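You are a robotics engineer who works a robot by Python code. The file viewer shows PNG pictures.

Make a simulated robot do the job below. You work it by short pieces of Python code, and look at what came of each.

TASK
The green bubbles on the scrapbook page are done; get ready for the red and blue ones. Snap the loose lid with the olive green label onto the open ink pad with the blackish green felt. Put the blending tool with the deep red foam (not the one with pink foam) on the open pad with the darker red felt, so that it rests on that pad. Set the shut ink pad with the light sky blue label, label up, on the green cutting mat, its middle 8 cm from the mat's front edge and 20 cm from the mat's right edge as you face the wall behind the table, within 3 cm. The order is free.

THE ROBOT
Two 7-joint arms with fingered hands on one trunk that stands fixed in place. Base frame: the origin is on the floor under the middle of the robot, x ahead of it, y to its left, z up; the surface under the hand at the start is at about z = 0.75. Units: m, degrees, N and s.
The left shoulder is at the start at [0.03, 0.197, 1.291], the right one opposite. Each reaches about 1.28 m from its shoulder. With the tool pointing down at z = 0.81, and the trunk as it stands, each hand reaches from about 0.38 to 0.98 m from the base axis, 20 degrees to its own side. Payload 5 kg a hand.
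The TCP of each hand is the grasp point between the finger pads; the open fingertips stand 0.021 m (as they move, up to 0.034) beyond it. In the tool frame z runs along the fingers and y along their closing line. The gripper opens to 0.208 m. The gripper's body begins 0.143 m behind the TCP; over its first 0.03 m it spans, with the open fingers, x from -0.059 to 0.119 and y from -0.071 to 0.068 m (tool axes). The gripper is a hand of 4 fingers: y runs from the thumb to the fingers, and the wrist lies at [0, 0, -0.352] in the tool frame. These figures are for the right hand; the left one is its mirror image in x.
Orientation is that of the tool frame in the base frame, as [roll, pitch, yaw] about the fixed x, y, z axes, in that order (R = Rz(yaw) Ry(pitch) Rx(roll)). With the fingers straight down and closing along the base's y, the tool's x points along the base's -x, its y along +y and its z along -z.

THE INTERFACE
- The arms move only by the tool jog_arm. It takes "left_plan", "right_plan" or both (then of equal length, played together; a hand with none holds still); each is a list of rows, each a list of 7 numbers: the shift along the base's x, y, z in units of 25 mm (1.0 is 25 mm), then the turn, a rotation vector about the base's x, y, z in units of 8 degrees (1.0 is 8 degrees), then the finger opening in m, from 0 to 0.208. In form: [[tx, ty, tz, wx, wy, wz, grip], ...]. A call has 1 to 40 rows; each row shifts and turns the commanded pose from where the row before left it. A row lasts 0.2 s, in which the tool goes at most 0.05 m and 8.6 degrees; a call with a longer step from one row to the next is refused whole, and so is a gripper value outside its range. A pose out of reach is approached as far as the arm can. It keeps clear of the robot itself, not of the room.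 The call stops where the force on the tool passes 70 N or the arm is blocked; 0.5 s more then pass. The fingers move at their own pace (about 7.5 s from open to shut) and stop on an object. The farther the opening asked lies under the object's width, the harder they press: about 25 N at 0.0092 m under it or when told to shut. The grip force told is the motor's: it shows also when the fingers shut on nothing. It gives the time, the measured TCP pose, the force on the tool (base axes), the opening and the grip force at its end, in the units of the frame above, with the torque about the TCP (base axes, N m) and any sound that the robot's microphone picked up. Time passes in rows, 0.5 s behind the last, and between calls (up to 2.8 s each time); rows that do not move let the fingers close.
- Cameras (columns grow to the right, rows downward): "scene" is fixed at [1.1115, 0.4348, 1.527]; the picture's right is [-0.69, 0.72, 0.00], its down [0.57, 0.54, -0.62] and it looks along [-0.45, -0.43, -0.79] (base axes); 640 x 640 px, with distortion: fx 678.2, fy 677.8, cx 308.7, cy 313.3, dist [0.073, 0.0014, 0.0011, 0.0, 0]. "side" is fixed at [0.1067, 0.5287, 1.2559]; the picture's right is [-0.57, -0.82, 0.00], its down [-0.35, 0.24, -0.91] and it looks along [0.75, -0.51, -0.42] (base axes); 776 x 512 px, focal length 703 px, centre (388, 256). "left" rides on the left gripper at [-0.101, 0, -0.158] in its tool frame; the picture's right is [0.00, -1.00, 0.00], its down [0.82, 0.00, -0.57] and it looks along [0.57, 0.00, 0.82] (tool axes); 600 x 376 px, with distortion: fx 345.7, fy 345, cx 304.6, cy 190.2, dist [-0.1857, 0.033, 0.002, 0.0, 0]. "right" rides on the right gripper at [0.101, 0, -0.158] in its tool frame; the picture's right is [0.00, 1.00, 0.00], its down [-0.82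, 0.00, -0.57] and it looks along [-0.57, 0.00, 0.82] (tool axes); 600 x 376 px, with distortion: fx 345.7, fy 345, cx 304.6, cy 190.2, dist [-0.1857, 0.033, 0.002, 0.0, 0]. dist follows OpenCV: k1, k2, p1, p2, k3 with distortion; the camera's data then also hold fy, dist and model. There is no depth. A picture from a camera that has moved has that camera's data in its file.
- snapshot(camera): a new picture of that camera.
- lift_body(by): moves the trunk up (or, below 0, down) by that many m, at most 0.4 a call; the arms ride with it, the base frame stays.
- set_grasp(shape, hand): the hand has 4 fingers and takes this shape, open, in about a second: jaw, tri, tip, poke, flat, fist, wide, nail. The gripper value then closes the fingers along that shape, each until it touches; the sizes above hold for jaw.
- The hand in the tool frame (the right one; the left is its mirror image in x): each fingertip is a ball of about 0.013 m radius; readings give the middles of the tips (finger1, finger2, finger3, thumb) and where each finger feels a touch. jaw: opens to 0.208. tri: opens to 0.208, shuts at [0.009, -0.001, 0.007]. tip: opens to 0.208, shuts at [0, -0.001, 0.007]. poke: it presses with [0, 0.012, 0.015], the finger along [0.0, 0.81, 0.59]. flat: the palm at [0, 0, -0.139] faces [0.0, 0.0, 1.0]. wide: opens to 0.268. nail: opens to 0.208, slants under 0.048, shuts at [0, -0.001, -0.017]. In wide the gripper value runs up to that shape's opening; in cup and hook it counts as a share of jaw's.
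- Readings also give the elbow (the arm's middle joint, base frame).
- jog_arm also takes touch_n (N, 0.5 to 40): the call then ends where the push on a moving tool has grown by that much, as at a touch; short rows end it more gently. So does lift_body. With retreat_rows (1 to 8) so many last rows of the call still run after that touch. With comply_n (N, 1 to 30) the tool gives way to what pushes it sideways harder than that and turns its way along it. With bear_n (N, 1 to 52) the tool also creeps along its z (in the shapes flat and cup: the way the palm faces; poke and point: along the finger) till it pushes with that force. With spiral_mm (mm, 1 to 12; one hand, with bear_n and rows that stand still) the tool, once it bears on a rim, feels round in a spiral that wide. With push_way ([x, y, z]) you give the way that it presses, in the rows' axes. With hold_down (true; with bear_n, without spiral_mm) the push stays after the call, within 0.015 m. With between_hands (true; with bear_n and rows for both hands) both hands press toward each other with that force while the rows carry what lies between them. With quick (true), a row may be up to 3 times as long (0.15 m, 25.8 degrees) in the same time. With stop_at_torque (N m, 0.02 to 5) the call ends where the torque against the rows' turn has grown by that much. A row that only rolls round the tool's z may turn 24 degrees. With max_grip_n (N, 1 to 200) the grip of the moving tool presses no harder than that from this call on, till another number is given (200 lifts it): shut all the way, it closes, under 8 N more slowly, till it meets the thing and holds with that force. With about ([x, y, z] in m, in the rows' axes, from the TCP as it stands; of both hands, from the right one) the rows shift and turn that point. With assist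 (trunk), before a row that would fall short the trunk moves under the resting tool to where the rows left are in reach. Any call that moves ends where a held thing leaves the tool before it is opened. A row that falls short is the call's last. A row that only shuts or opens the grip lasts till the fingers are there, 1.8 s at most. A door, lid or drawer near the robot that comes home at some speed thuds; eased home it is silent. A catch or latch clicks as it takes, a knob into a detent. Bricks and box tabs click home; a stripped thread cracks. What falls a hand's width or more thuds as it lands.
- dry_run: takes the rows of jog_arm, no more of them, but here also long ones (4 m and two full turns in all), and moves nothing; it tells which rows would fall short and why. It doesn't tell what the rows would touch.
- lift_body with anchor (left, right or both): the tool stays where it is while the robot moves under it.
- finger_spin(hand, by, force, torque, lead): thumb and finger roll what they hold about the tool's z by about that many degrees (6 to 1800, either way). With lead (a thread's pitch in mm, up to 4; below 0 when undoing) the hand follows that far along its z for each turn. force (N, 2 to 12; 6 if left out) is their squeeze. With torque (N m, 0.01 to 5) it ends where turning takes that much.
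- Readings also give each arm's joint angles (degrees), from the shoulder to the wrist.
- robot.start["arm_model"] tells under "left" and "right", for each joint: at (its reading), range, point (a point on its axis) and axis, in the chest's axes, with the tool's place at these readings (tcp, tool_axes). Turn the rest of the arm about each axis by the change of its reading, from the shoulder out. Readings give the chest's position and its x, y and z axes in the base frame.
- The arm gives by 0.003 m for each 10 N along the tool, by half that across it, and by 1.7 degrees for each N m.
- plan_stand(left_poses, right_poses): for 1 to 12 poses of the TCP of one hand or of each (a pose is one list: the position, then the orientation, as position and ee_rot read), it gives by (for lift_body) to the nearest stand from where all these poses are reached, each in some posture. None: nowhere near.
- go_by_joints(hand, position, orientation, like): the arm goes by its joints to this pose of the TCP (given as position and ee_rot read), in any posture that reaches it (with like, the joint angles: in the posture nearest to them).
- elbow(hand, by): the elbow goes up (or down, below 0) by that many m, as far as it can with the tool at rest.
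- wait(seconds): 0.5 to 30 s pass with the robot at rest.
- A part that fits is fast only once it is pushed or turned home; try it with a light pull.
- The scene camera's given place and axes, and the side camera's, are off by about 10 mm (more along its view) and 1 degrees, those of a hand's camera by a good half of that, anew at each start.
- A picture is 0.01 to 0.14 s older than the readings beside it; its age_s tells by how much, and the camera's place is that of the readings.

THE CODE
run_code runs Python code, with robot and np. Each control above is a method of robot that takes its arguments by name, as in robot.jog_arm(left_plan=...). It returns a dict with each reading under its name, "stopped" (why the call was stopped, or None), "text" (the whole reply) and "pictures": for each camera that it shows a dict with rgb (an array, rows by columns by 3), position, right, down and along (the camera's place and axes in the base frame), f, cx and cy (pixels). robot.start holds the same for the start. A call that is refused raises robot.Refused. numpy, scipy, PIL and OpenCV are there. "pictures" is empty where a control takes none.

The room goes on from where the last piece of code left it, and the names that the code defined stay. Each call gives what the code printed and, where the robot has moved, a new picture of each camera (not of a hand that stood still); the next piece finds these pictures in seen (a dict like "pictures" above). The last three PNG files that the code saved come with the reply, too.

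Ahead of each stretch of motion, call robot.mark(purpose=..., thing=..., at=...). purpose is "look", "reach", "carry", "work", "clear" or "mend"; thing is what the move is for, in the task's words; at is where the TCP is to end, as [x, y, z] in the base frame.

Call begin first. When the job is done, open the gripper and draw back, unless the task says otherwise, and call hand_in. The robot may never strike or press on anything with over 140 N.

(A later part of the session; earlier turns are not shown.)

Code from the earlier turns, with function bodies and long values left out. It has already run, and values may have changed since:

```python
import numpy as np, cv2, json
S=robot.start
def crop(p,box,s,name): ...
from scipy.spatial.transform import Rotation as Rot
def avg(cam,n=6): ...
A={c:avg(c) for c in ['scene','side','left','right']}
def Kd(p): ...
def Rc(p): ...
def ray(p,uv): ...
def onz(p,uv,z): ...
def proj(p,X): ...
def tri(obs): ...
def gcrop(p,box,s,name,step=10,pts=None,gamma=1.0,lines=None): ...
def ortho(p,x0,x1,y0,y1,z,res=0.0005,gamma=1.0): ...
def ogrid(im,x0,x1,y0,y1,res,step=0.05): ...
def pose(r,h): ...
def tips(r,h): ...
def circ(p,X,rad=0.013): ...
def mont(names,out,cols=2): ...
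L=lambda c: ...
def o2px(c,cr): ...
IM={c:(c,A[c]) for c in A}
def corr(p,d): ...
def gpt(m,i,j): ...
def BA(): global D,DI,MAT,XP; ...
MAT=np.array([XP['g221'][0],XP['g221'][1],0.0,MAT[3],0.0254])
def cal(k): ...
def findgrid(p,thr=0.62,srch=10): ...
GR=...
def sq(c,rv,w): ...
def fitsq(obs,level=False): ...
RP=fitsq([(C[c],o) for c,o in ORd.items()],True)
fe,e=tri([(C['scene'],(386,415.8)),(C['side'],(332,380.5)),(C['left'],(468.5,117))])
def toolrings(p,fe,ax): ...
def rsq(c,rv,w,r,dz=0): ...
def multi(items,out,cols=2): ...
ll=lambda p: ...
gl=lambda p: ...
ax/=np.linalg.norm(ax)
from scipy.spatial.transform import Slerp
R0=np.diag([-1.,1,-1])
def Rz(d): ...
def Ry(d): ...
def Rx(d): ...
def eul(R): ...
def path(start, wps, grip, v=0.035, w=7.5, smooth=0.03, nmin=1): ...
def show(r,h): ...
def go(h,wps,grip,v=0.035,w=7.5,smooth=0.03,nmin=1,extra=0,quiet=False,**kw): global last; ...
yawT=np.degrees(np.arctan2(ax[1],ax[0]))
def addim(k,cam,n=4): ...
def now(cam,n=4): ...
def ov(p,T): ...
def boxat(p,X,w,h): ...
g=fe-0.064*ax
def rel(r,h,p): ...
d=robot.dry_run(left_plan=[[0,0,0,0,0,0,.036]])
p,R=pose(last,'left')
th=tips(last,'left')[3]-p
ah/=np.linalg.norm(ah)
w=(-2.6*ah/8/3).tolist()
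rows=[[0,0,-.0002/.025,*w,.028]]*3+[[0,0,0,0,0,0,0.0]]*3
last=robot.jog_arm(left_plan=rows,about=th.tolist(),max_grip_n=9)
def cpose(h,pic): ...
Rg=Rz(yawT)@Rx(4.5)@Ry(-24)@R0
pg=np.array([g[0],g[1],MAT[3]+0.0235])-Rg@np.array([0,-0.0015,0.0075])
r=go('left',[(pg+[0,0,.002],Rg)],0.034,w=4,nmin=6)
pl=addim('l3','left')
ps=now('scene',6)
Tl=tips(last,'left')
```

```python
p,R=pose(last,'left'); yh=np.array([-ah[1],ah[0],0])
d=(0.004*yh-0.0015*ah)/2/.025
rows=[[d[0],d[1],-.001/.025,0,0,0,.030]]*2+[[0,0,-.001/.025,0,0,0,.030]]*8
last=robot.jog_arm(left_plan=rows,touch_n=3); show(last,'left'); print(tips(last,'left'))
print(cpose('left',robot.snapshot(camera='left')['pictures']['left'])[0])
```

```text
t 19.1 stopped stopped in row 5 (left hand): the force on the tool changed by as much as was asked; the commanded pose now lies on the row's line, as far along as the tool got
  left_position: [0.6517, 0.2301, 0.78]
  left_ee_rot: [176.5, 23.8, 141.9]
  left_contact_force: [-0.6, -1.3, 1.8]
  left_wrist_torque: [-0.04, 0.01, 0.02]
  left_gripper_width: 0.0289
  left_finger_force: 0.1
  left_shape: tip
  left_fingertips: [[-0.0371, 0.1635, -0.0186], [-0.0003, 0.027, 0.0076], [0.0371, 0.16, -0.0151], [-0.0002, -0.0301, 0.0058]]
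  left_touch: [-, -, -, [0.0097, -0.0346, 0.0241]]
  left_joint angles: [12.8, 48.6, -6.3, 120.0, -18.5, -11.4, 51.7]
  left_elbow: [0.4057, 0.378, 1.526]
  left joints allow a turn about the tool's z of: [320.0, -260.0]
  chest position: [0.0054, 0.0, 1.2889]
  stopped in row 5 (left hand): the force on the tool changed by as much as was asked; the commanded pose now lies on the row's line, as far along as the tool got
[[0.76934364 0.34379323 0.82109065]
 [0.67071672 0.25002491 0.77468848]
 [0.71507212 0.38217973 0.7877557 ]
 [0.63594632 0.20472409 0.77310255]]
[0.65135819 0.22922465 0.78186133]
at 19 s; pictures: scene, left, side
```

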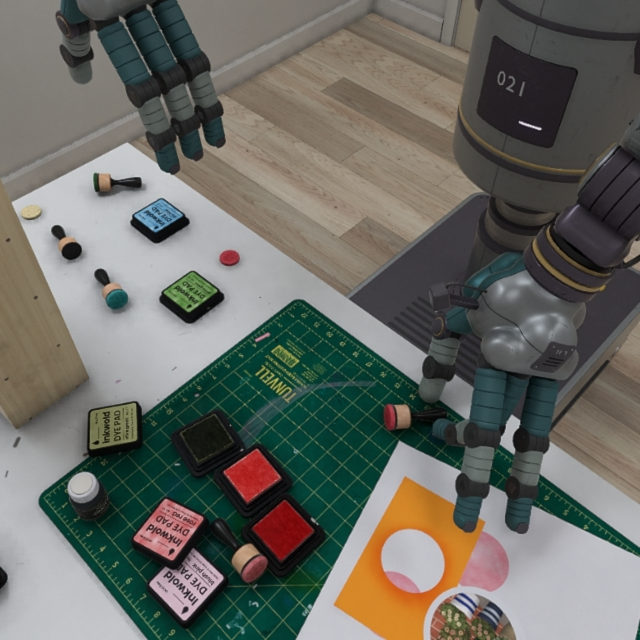

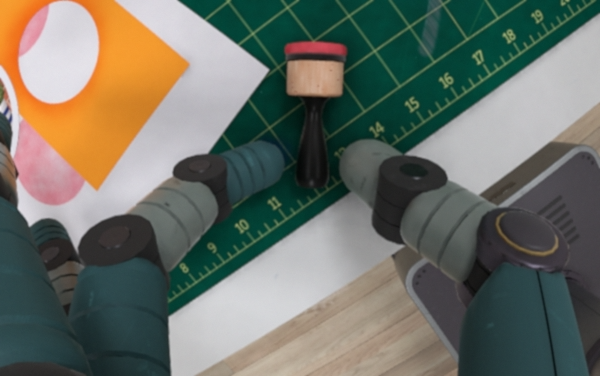

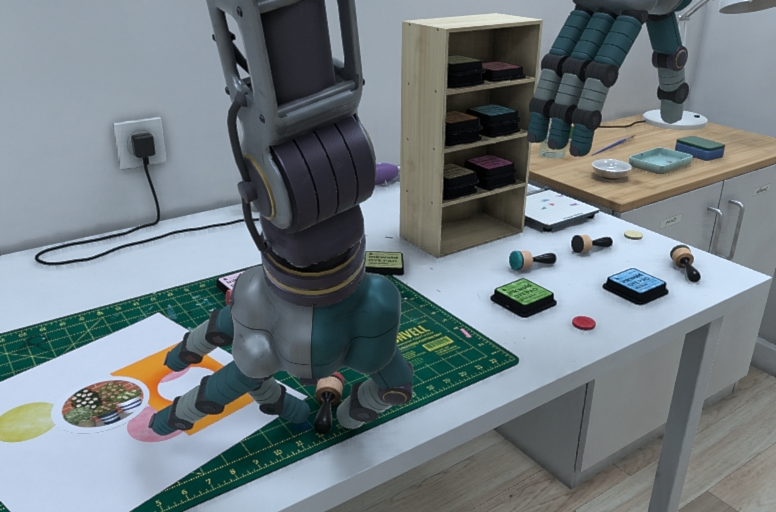

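```python
p,R=pose(last,'left'); ab=R@np.array([0.009,-0.0346,0.024])
w=((-1.5*ah+1.3*yh)/8/2).tolist()
rows=[[0,0,0,*w,.02]]*2+[[0,0,0,0,0,0,0.008]]*3
last=robot.jog_arm(left_plan=rows,about=ab.tolist(),max_grip_n=9); show(last,'left'); print(tips(last,'left'))
pl=now('left');pd=now('side')
multi([(pl,(220,30,400,220),4,dict(step=20,gamma=.6)),(pd,(270,360,390,460),6,dict(gamma=.6))],'a.png')
```

```text
t 20.5 stopped stopped in row 3 (left hand): the held thing left the tool; the commanded pose is now the measured one
  left_position: [0.6527, 0.2302, 0.7797]
  left_ee_rot: [178.0, 22.5, 142.5]
  left_contact_force: [-0.1, 0.3, 0.0]
  left_wrist_torque: [0.03, -0.01, -0.03]
  left_gripper_width: 0.018
  left_finger_force: 5.3
  left_shape: tip
  left_fingertips: [[-0.0371, 0.1567, -0.013], [-0.0003, 0.0198, 0.0086], [0.0371, 0.1583, -0.0151], [0.0003, -0.0225, 0.0057]]
  left_joint angles: [13.2, 48.6, -5.5, 118.5, -18.4, -8.0, 52.1]
  left_elbow: [0.4058, 0.3806, 1.5286]
  left joints allow a turn about the tool's z of: [330.0, -260.0]
  chest position: [0.0054, 0.0001, 1.2889]
  stopped in row 3 (left hand): the held thing left the tool; the commanded pose is now the measured one
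[[0.76934677 0.33751762 0.81095314]
 [0.66754834 0.24412693 0.77251269]
 [0.7152356  0.38096173 0.78454858]
 [0.64088031 0.21117696 0.77359682]]
at 21 s; pictures: scene, left, side, a.png
```

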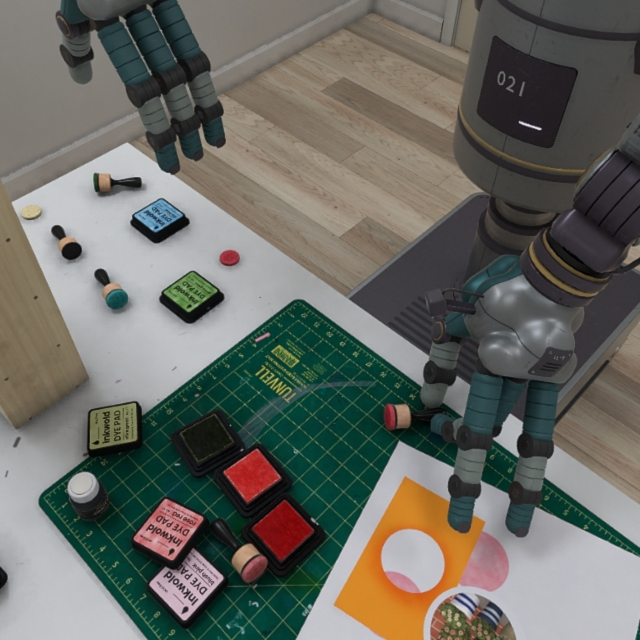

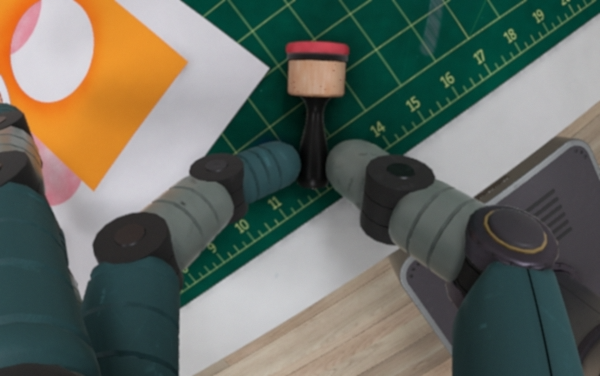

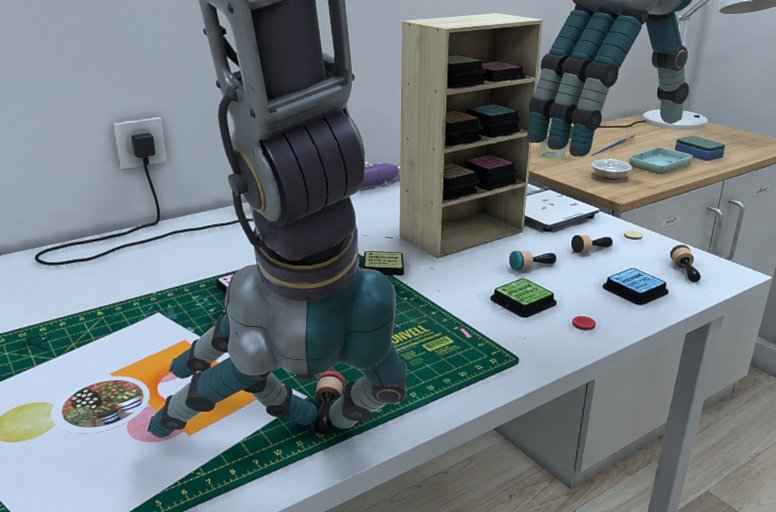

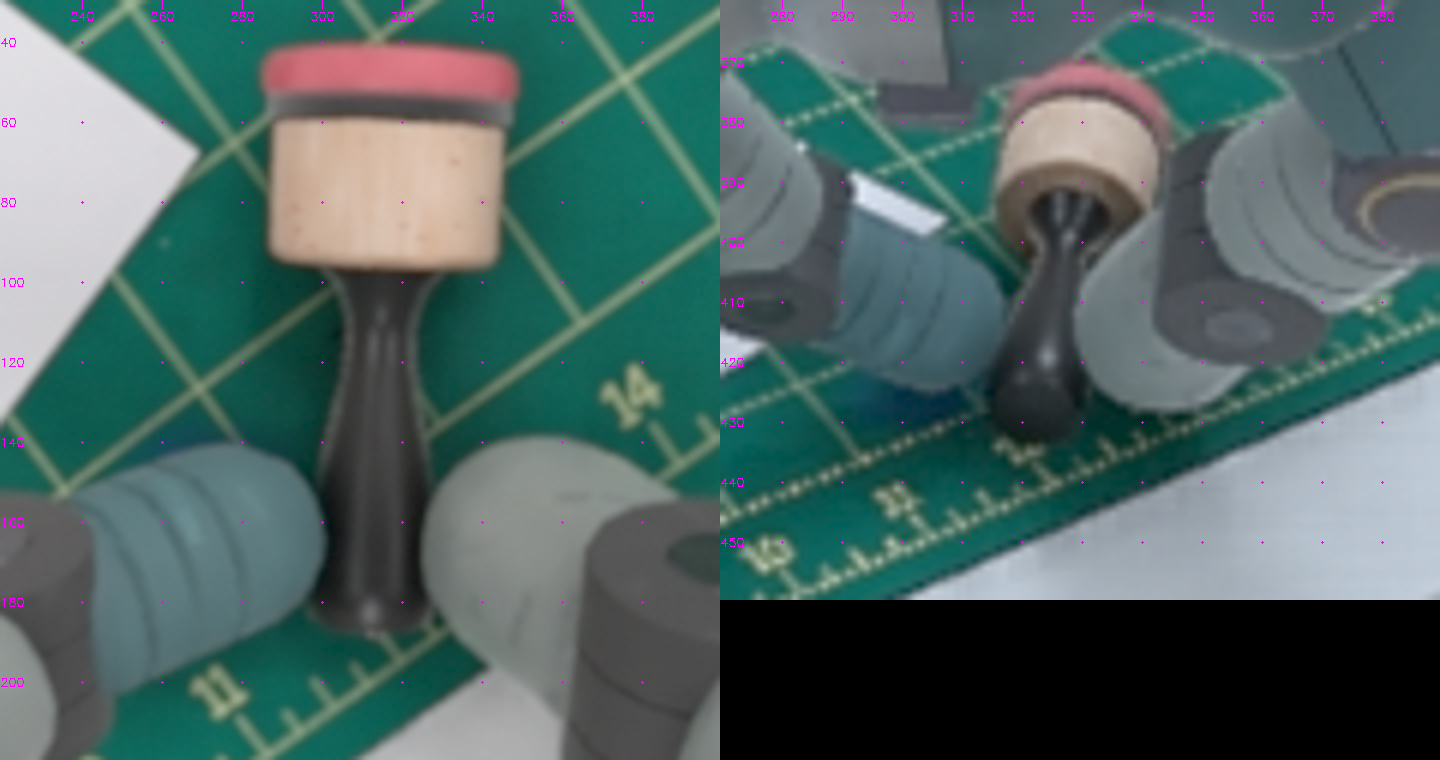

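```python
last=robot.jog_arm(left_plan=[[0,0,0,0,0,0,0.008]]*3,max_grip_n=9); show(last,'left'); print(tips(last,'left'))
pl=now('left');pd=now('side')
multi([(pl,(220,30,400,220),4,dict(step=20,gamma=.6)),(pd,(270,360,390,460),6,dict(gamma=.6))],'a.png')
```

```text
t 21.9 stopped None
  left_position: [0.6529, 0.2301, 0.78]
  left_ee_rot: [178.0, 22.5, 142.5]
  left_contact_force: [-0.5, 0.7, 1.1]
  left_mean force: [0.08, -0.23, 0.51]
  left_wrist_torque: [-0.01, 0.02, -0.01]
  left_gripper_width: 0.0139
  left_finger_force: 5.2
  left_shape: tip
  left_fingertips: [[-0.0375, 0.1413, -0.0021], [-0.0001, 0.0162, 0.0064], [0.0372, 0.1409, -0.0023], [-0.0002, -0.0211, 0.0058]]
  left_touch: [-, [0.004, 0.0071, 0.0122], -, [0.0029, -0.0103, 0.012]]
  left_joint angles: [13.2, 48.6, -5.4, 118.5, -18.5, -7.9, 52.1]
  left_elbow: [0.4058, 0.3806, 1.5286]
  left joints allow a turn about the tool's z of: [330.0, -260.0]
  chest position: [0.0054, 0.0, 1.289]
[[0.76417275 0.32262129 0.80084552]
 [0.66473542 0.24170711 0.77465138]
 [0.70911637 0.36435486 0.77243083]
 [0.64231617 0.21189663 0.77404097]]
at 22 s; pictures: scene, side, a.png
```

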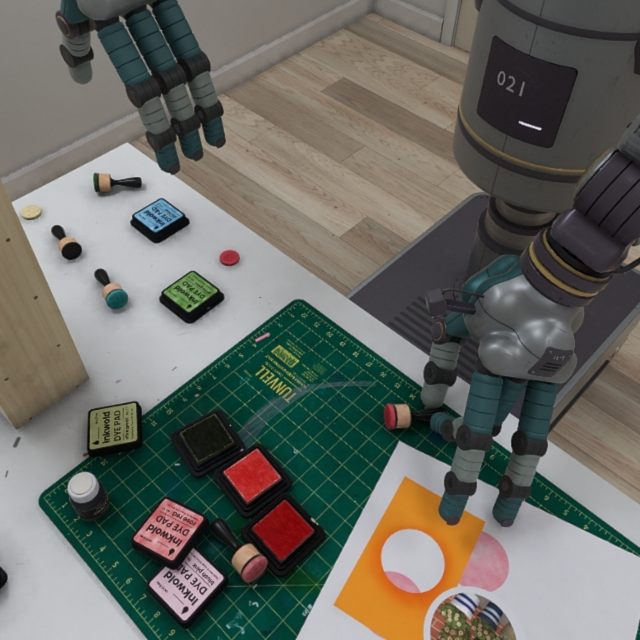

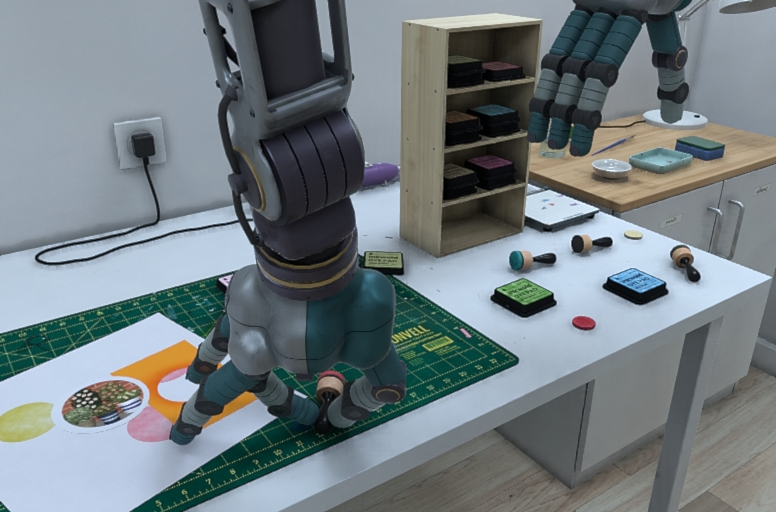

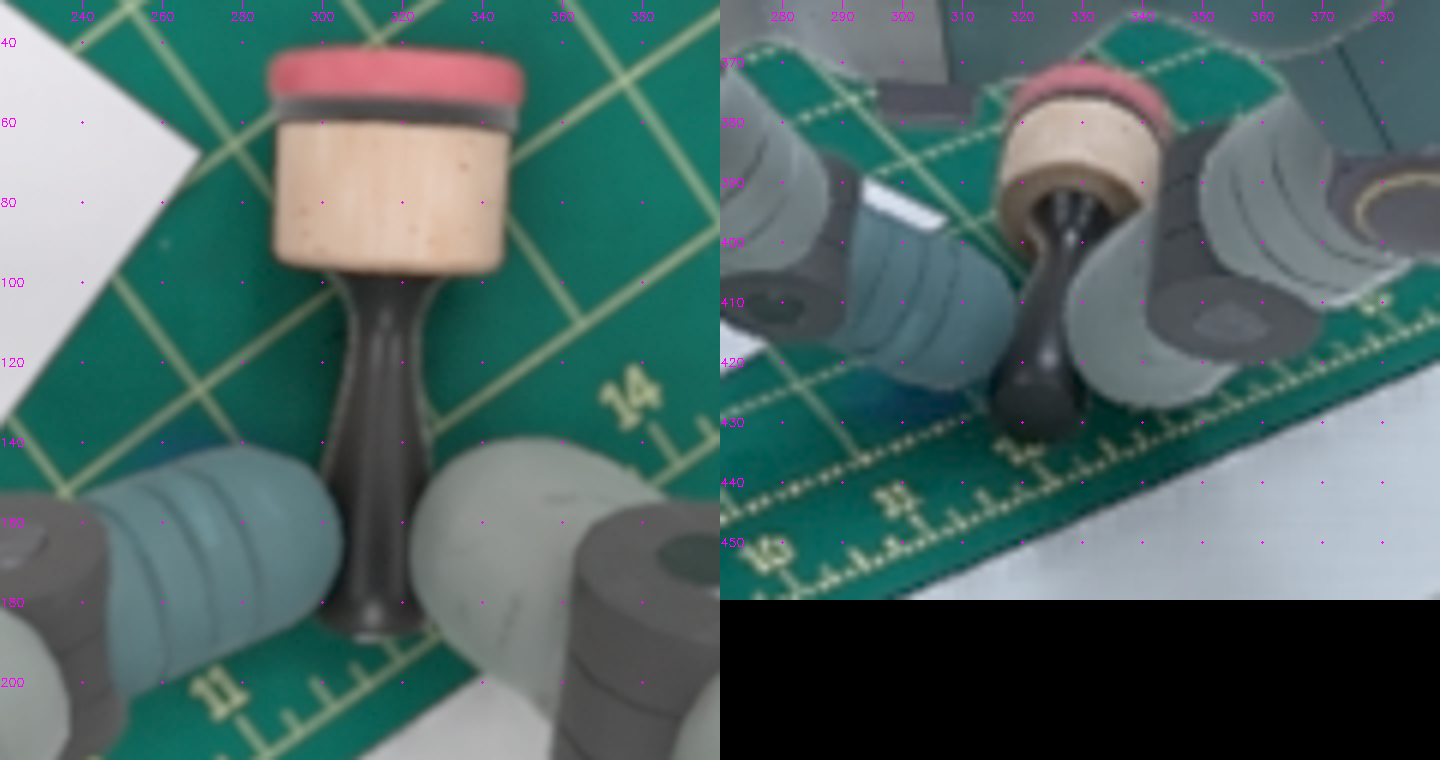

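```python
robot.mark(purpose='carry',thing='blending tool with the deep red foam',at=[0.895,0.21,0.835])
last=robot.jog_arm(left_plan=[[0,0,z/.025,0,0,0,0.008] for z in (.003,.005,.006,.004)]); show(last,'left')
pl=now('left');pd=now('side');ps=now('scene')
multi([(pl,(220,30,400,220),4,dict(step=20,gamma=.6)),(pd,(270,345,390,455),6,dict(gamma=.6)),(ps,(370,360,490,460),6,dict(gamma=.6))],'a.png')
```

```text
t 23.0 stopped stopped in row 4 (left hand): the held thing left the tool; the commanded pose is now the measured one
  left_position: [0.6516, 0.2301, 0.7948]
  left_ee_rot: [178.0, 22.5, 142.5]
  left_contact_force: [-0.6, 0.4, -0.2]
  left_wrist_torque: [0.04, -0.04, 0.04]
  left_gripper_width: 0.0093
  left_finger_force: 0.1
  left_shape: tip
  left_fingertips: [[-0.0376, 0.16, -0.0158], [0.0002, 0.0137, 0.0066], [0.037, 0.1598, -0.0163], [-0.0004, -0.0193, 0.0053]]
  left_joint angles: [12.5, 46.7, -5.4, 119.4, -18.0, -7.0, 52.2]
  left_elbow: [0.3984, 0.3785, 1.5391]
  left joints allow a turn about the tool's z of: [330.0, -260.0]
  chest position: [0.0053, 0.0, 1.289]
  stopped in row 4 (left hand): the held thing left the tool; the commanded pose is now the measured one
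at 23 s; pictures: scene, left, side, a.png
```

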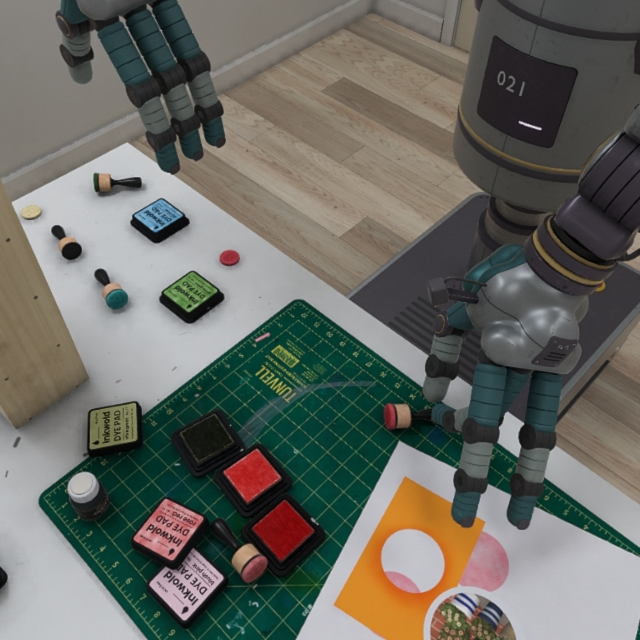

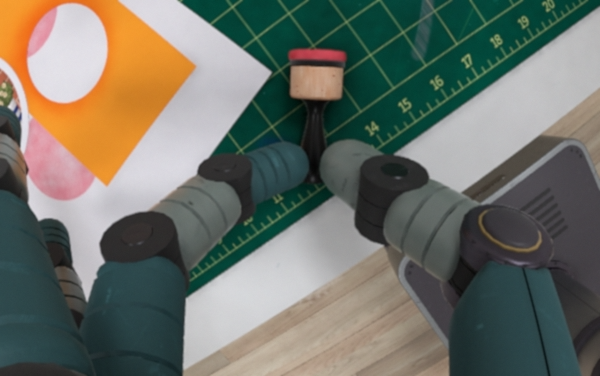

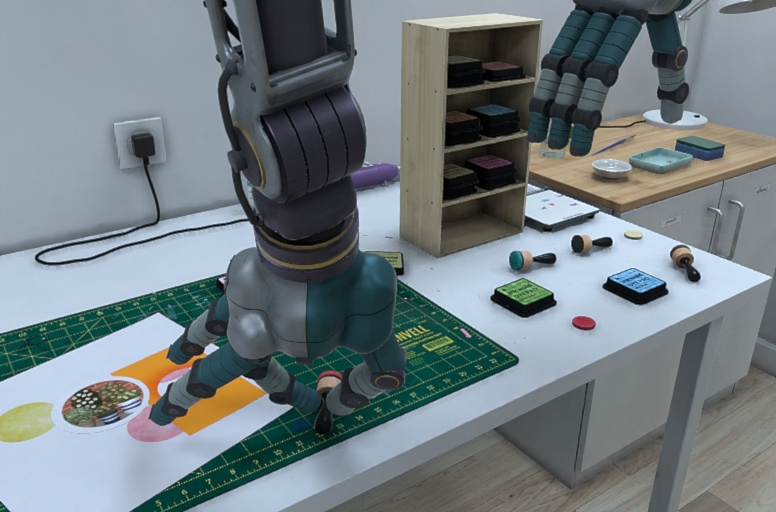

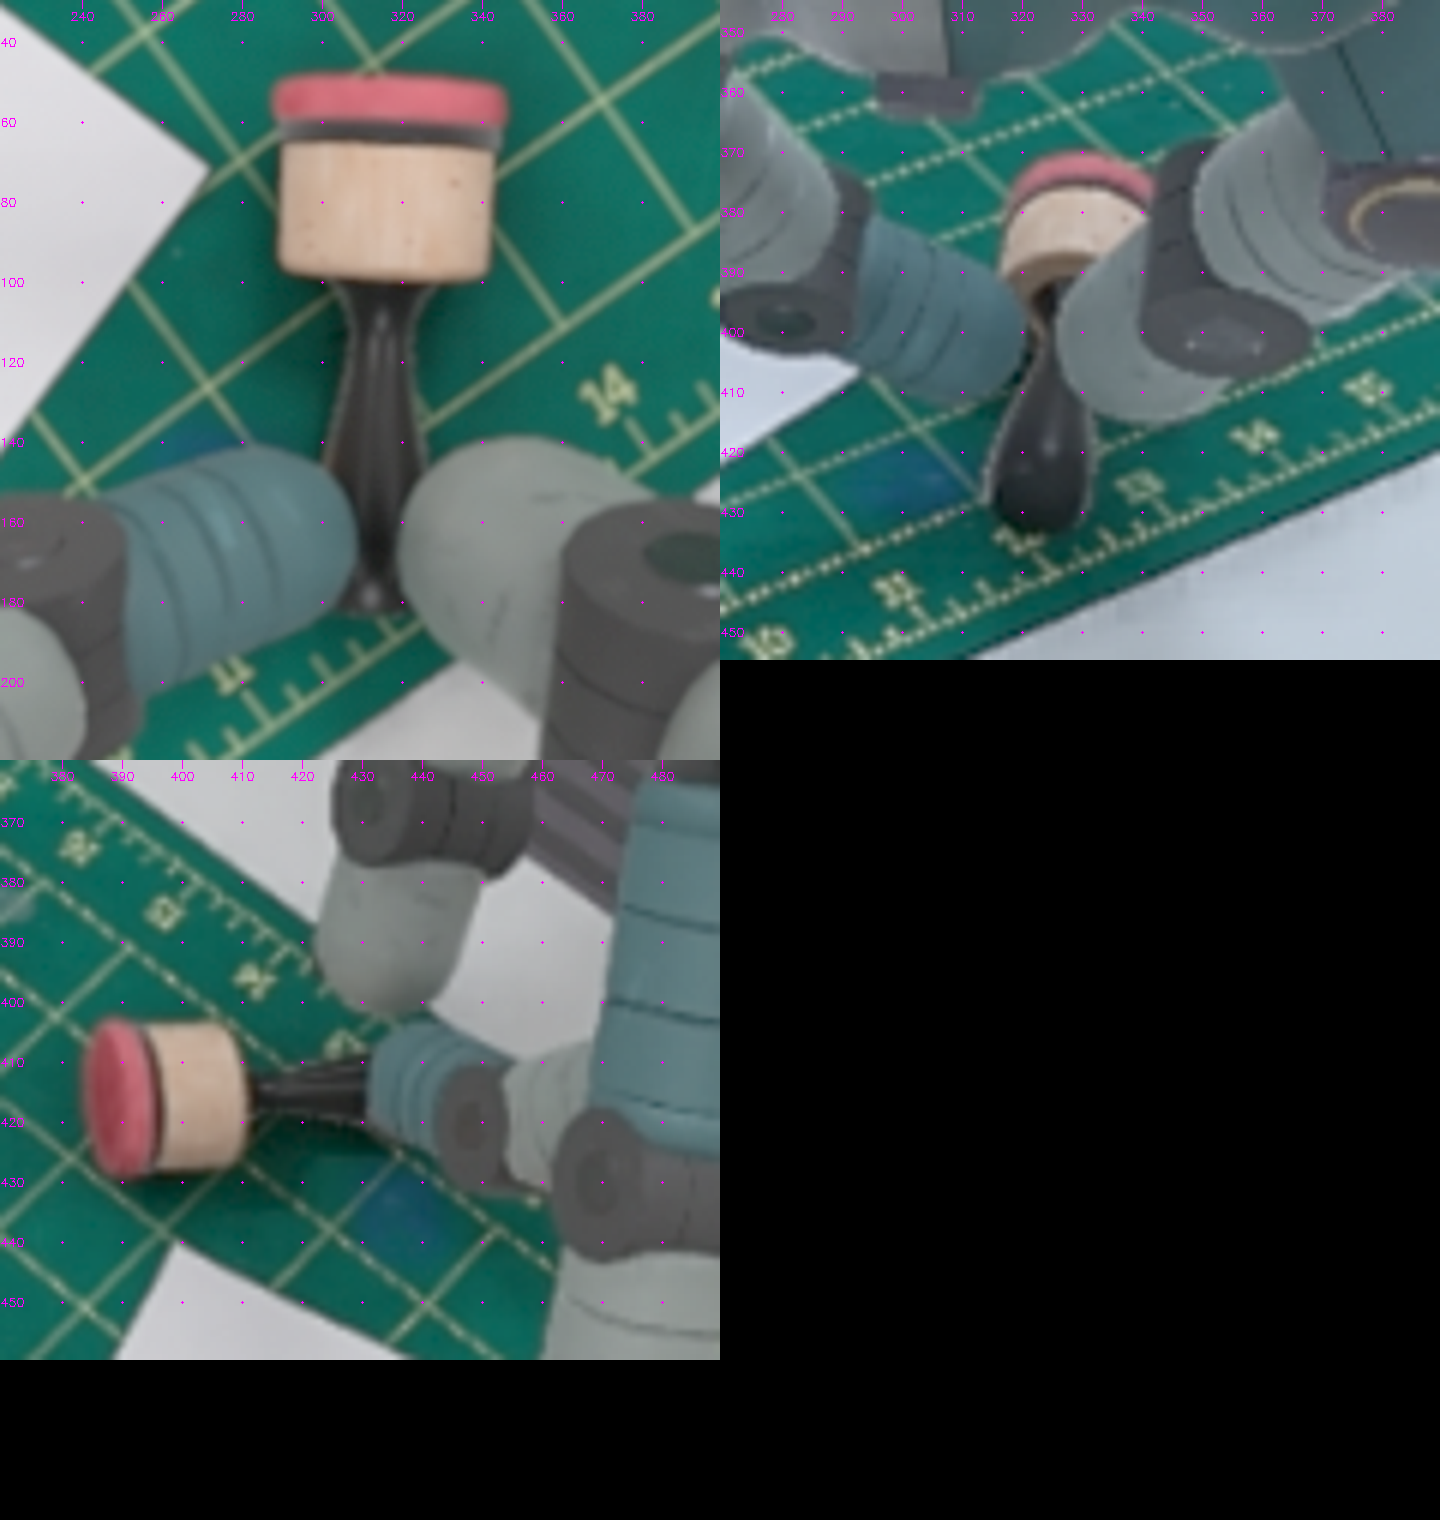

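```python
hc,e=tri([(pl,(316.2,83)),(ps,(401.5,416))]);print(hc,e)
he2,e=tri([(pl,(312.5,181)),(pd,(323,427.5))]);print(he2,e)
ax=hc-he2; ax[2]=0; ax/=np.linalg.norm(ax); ah=ax.copy(); yh=np.array([-ah[1],ah[0],0]); yawT=np.degrees(np.arctan2(ax[1],ax[0])); print(yawT)
ax=ah*np.cos(np.radians(6))+np.array([0,0,np.sin(np.radians(6))])
hc=onz(pl,(316.2,83),MAT[3]+.0153); fe=hc+0.0185*ax; print(hc,fe)
PROF=[(0,.016),(.006,.017),(.009,.016),(.028,.0155),(.029,.008),(.037,.0048),(.055,.008),(.071,.0098),(.078,.0075)]
multi([(pl,(220,30,400,220),4,dict(step=20,gamma=.6,lines=toolrings(pl,fe,ax))),(ps,(370,360,490,460),6,dict(gamma=.6,lines=toolrings(ps,fe,ax)))],'a.png')
HP=dict(thumb=[0,-.031,.0058],tnail=[.0097,-.0355,.0241],fing=[0,.028,.008],fnail=[.008,.032,.0235],spare=[.037,.135,.002],spare_up=[-.037,.135,.002],cam=[-.119,0,-.143],body=[.06,0,-.143])
def report(p,R):
    for k,q in HP.items(): print('  ',k,(p+R@q-[0,0,MAT[3]]).round(4))
Rg=Rz(yawT)@Rx(5.5)@Ry(-33)@R0
g=fe-0.0205*ax; up=np.cross(ax,yh)
pg=g+0.0075*up-Rg@np.array([0,-.001,.007]); print('pg',pg); report(pg,Rg)
rv=np.cross(ax,[0,0,-1]); Rup=Rot.from_rotvec(rv/np.linalg.norm(rv)*(np.arccos(-ax[2])-np.radians(7))).as_matrix()
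foam_t=Rg.T@(fe-pg); ax_t=Rg.T@ax
Rp=Rz(148)@Rx(5)@Rz(-yawT)@Rup@Rg; pp=RP[:3]+[-.002,0,.002]-Rp@foam_t; print('pp',pp,Rp@ax_t); report(pp,Rp)
print(np.degrees(Rot.from_matrix(Rg.T@Rp).as_rotvec()))
def rollpath(pa,Ra,pb,Rb,sign,n=4,hump=.05):
    F=Rz(180); sw=Slerp([0,1],Rot.from_matrix([Ra,Rb@F])); 
    return [(pa+(pb-pa)*t+[0,0,hump*np.sin(np.pi*t)],sw(t).as_matrix()@Rz(sign*180*t)) for t in np.arange(1,n+1)/n]
for sign in (1,-1):
    W=rollpath(pg+[0,0,.06],Rg,pp+[0,0,.05],Rp,sign)
    print(sign,'fingers side z at mid',W[1][1][:,1].round(2))
    rows=path(pose(last,'left'),[(pg,Rg),(pg+[0,0,.06],Rg)]+W+[(pp,Rp)],.03,v=.06,w=8,smooth=0)
    print(len(rows),robot.dry_run(left_plan=rows)['text'])
```

```text
[0.68870262 0.20029292 0.76825502] [array([-0.4,  0.6]), array([-0.3, -0.1])]
[0.64179279 0.23588896 0.76383275] [array([ 1.1, -0.1]), array([-0.6,  0. ])]
-37.19189235307105
[0.68886865 0.19990993 0.76802238] [0.7035253  0.18878819 0.76995616]
pg [0.68388412 0.20423547 0.78121175]
   thumb [0.668  0.1781 0.0207]
   tnail [ 6.68e-01  1.75e-01 -3.00e-04]
   fing [0.7046 0.2243 0.0245]
   fnail [0.7094 0.2278 0.0076]
   spare [0.7425 0.331  0.0197]
   spare_up [0.7896 0.2905 0.0598]
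   cam [0.6906 0.1769 0.2124]
   body [0.5767 0.2751 0.1153]
pp [0.88982773 0.20380126 0.79500112] [-0.14919231 -0.00878042 -0.98876921]
   thumb [0.9123 0.2251 0.0363]
   tnail [0.9313 0.216  0.0339]
   fing [0.8779 0.1773 0.0404]
   fnail [0.8891 0.1635 0.0388]
   spare [0.8271 0.0858 0.0838]
   spare_up [0.7913 0.1063 0.0224]
   cam [0.7421 0.315  0.0221]
   body [0.8285 0.2653 0.1708]
[-35.08799731 -11.68015131 168.79348501]
1 fingers side z at mid [ 0.57 -0.43  0.7 ]
27 every row is in reach
left fingertips at the last pose, as now bent (base frame): [[0.765, 0.097, 0.788], [0.886, 0.189, 0.793], [0.801, 0.076, 0.85], [0.905, 0.216, 0.791]]
-1 fingers side z at mid [-0.57  0.43 -0.7 ]
28 every row is in reach
left fingertips at the last pose, as now bent (base frame): [[0.765, 0.096, 0.788], [0.886, 0.189, 0.793], [0.801, 0.076, 0.849], [0.905, 0.216, 0.791]]
at 23 s; pictures: scene, side, a.png
```

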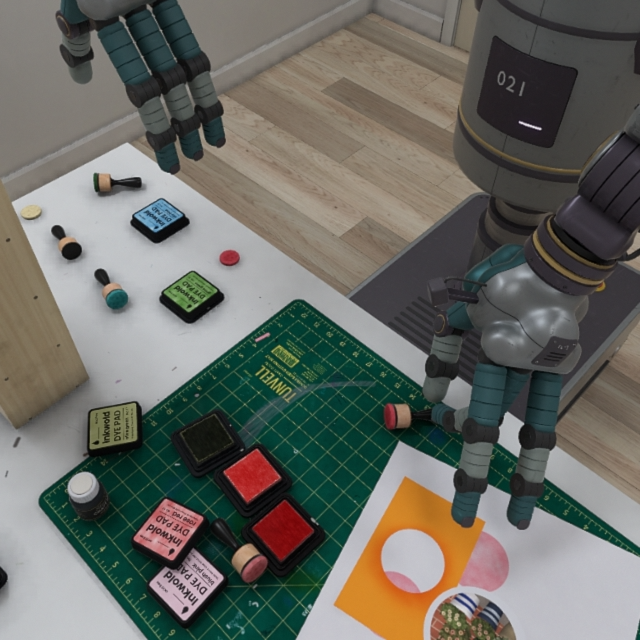

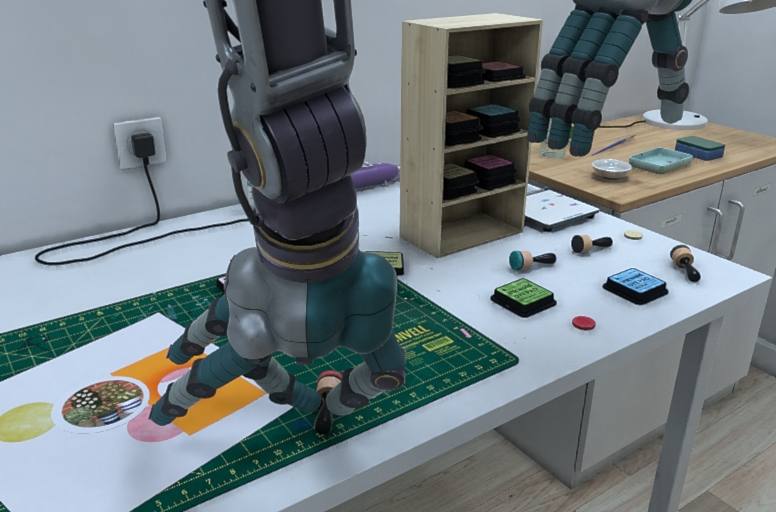

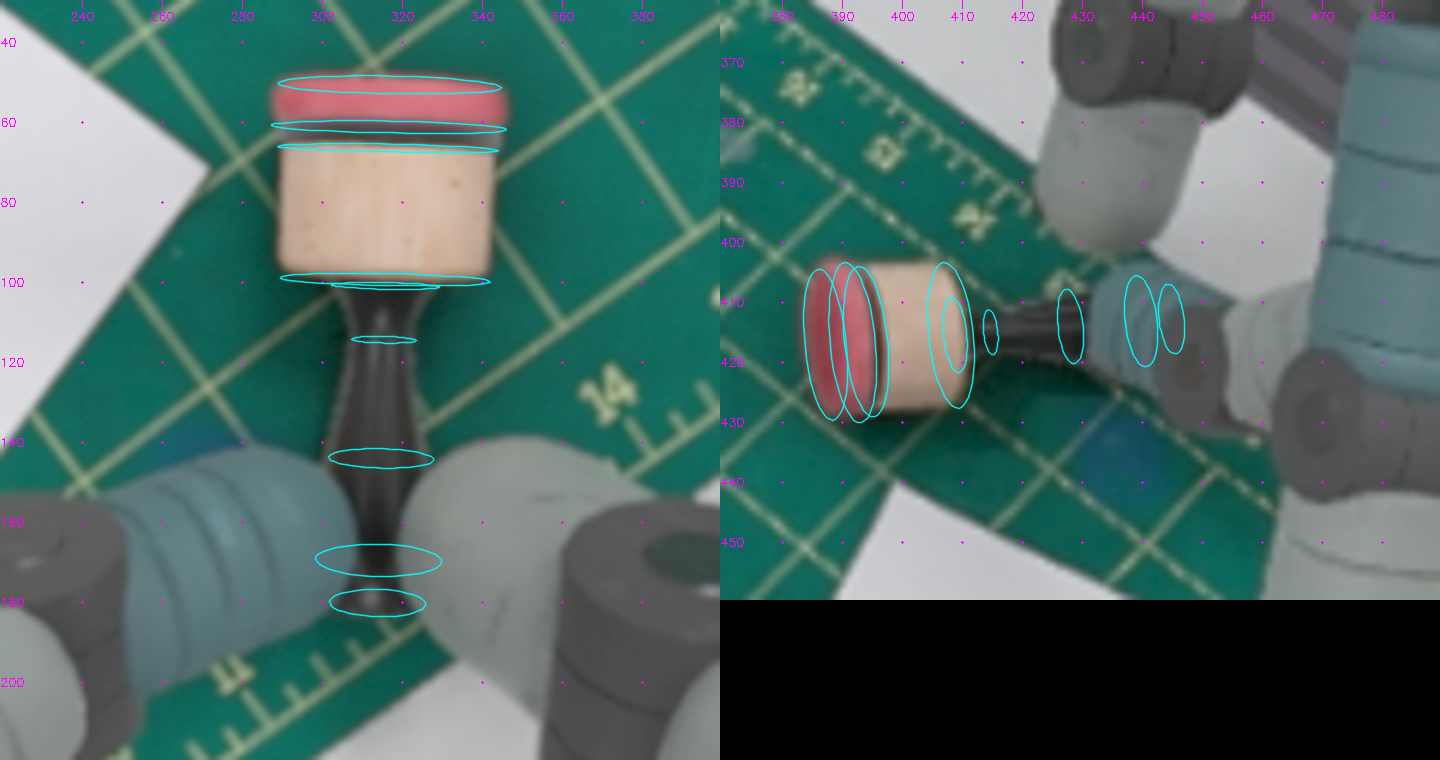

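```python
def best(h):
    a,Ra=pose(last,h); b,Rb=cpose(h,robot.snapshot(camera=h)['pictures'][h])
    return (a+2*b)/3, Slerp([0,1],Rot.from_matrix([Ra,Rb]))(.5).as_matrix()
robot.mark(purpose='mend',thing='blending tool with the deep red foam',at=pg.round(3).tolist())
rows=path(best('left'),[(pg+[0,0,.02],Rg),(pg+[0,0,.004],Rg)],0.046,v=.005,w=2,smooth=.008)+[[0,0,-.001/.025,0,0,0,.044]]*7
print(len(rows))
last=robot.jog_arm(left_plan=rows,touch_n=3); show(last,'left'); print(pg,best('left')[0]); Tl=tips(last,'left'); print(Tl)
pl=now('left');pd=now('side');ps=now('scene')
multi([(pl,(200,90,420,290),3.2,dict(step=20,gamma=.6)),(pd,(270,345,390,455),6,dict(gamma=.6)),(ps,(350,360,470,460),6,dict(gamma=.6))],'a.png')
```

```text
20
t 27.3 stopped stopped in row 19 (left hand): the force on the tool changed by as much as was asked; the commanded pose now lies on the row's line, as far along as the tool got
  left_position: [0.6848, 0.2029, 0.7818]
  left_ee_rot: [173.4, 32.6, 138.9]
  left_contact_force: [0.4, -0.6, 0.0]
  left_wrist_torque: [0.0, -0.03, 0.0]
  left_gripper_width: 0.0425
  left_finger_force: 0.1
  left_shape: tip
  left_fingertips: [[-0.0374, 0.1635, -0.0197], [0.0, 0.0344, 0.0091], [0.0377, 0.1643, -0.0201], [0.0001, -0.0365, 0.0062]]
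  left_joint angles: [18.0, 51.2, -1.2, 120.2, -21.9, -21.1, 49.7]
  left_elbow: [0.4092, 0.4064, 1.4984]
  left joints allow a turn about the tool's z of: [320.0, -260.0]
  chest position: [0.0054, 0.0001, 1.2889]
  stopped in row 19 (left hand): the force on the tool changed by as much as was asked; the commanded pose now lies on the row's line, as far along as the tool got
[0.68388412 0.20423547 0.78121175] [0.68501719 0.20418118 0.78250012]
[[0.79824839 0.31645916 0.83426791]
 [0.71001626 0.22763768 0.77751541]
 [0.75086535 0.3587876  0.79421843]
 [0.66557354 0.17250243 0.77302327]]
at 27 s; pictures: scene, left, side, a.png
```

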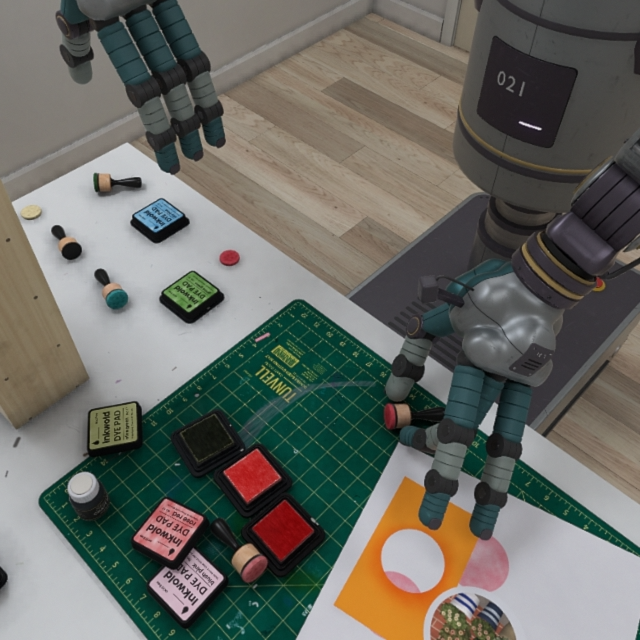

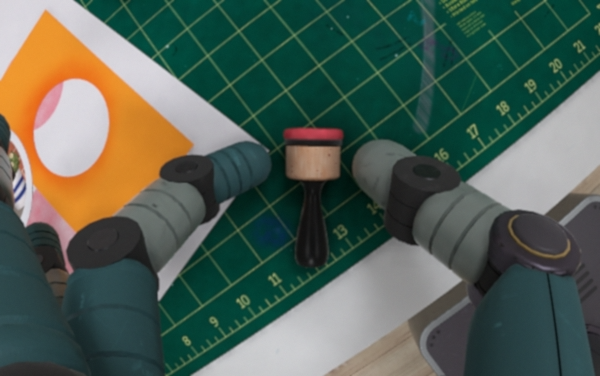

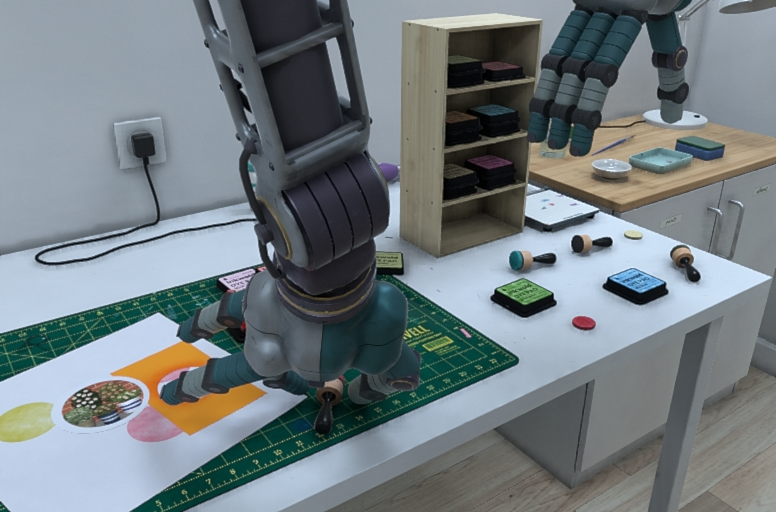

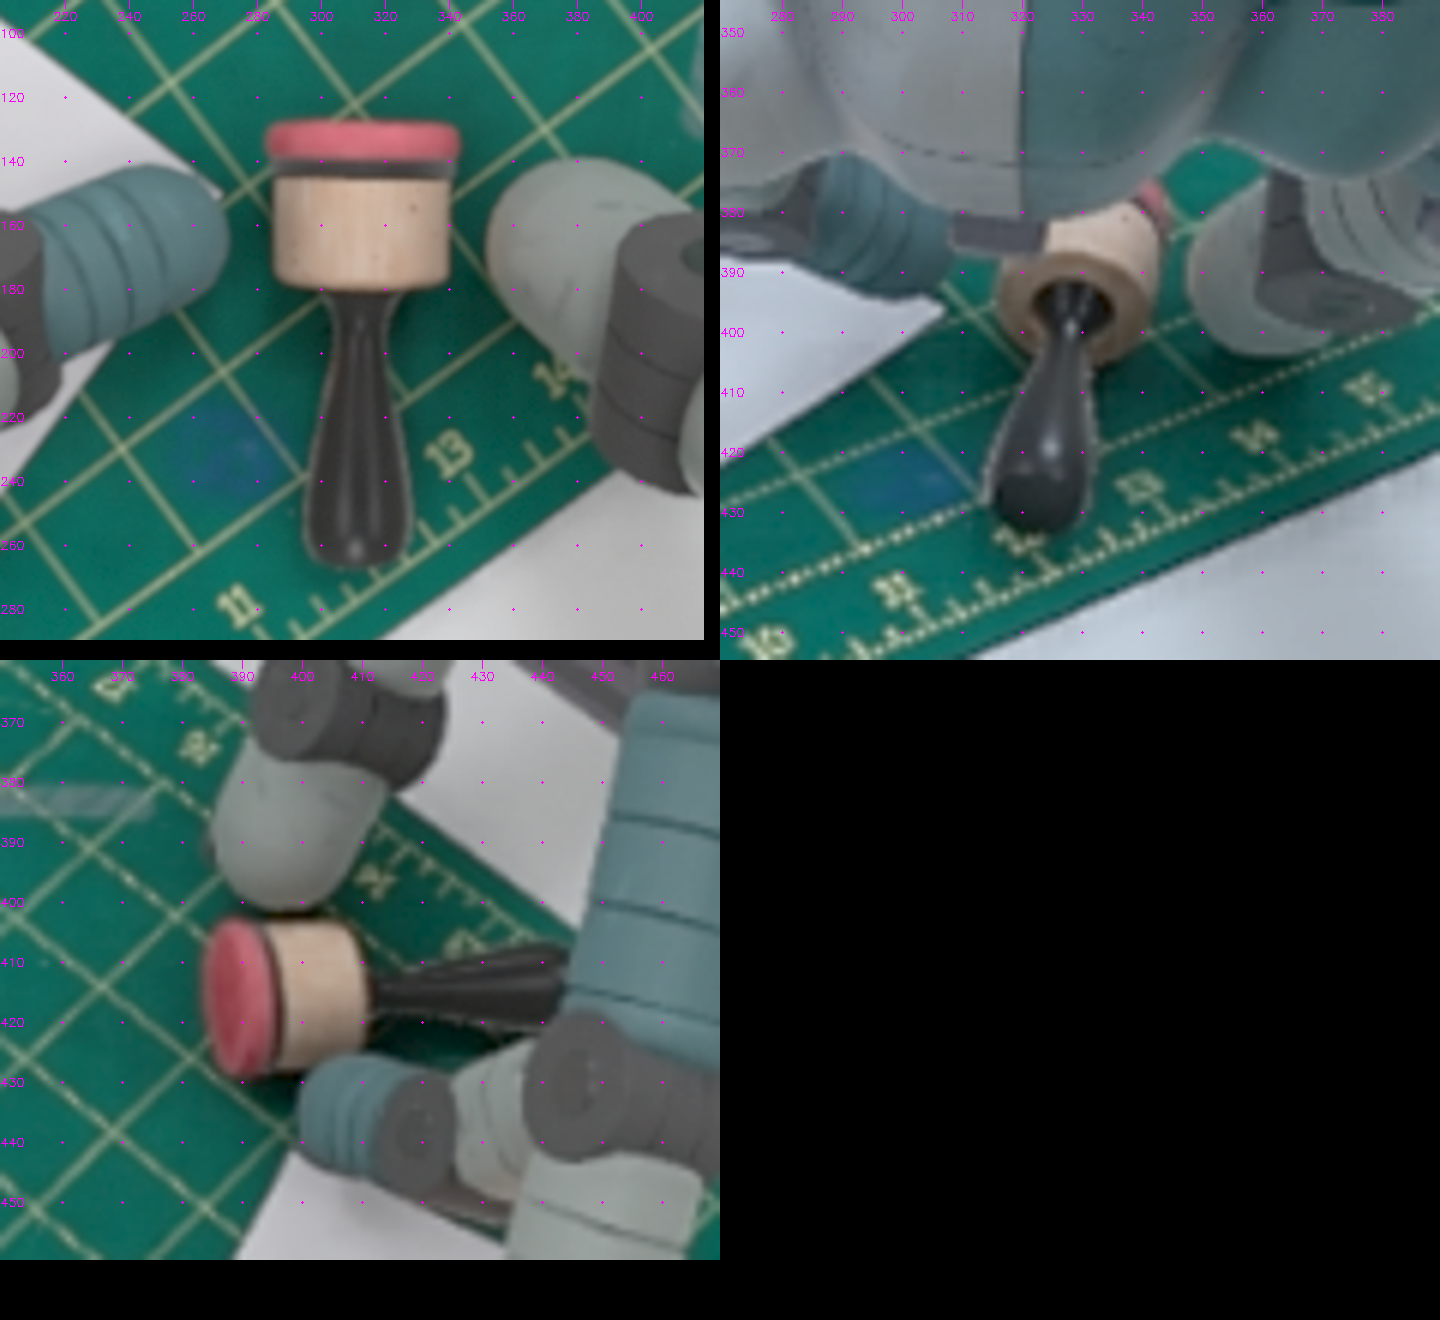

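```python
last=robot.jog_arm(left_plan=[[0,0,0,0,0,0,0.023]]*3,max_grip_n=9); show(last,'left'); print(tips(last,'left'))
pl=now('left');pd=now('side');ps=now('scene'); PG=best('left'); plg=pl
multi([(pl,(200,90,420,290),3.2,dict(step=20,gamma=.6)),(pd,(270,345,390,455),6,dict(gamma=.6))],'a.png')
```

```text
t 29.0 stopped None
  left_position: [0.6841, 0.2029, 0.7807]
  left_ee_rot: [173.4, 32.6, 138.9]
  left_contact_force: [-1.0, -1.1, -0.4]
  left_mean force: [0.15, -0.11, 0.09]
  left_wrist_torque: [0.01, 0.01, -0.02]
  left_gripper_width: 0.0248
  left_finger_force: 4.9
  left_shape: tip
  left_fingertips: [[-0.0361, 0.1344, 0.0002], [-0.0005, 0.0234, 0.0074], [0.0366, 0.1342, 0.001], [0.0005, -0.0274, 0.0051]]
  left_touch: [-, [0.0006, 0.0124, 0.0108], -, [0.0026, -0.0167, 0.009]]
  left_joint angles: [18.0, 51.3, -1.2, 120.2, -21.9, -21.2, 49.7]
  left_elbow: [0.4092, 0.4064, 1.4984]
  left joints allow a turn about the tool's z of: [320.0, -260.0]
  chest position: [0.0054, 0.0001, 1.2889]
[[0.78860758 0.28893336 0.81299608]
 [0.70214971 0.21912959 0.77704235]
 [0.74271644 0.32882513 0.77313858]
 [0.66961068 0.18019811 0.77350946]]
at 29 s; pictures: scene, left, side, a.png
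```

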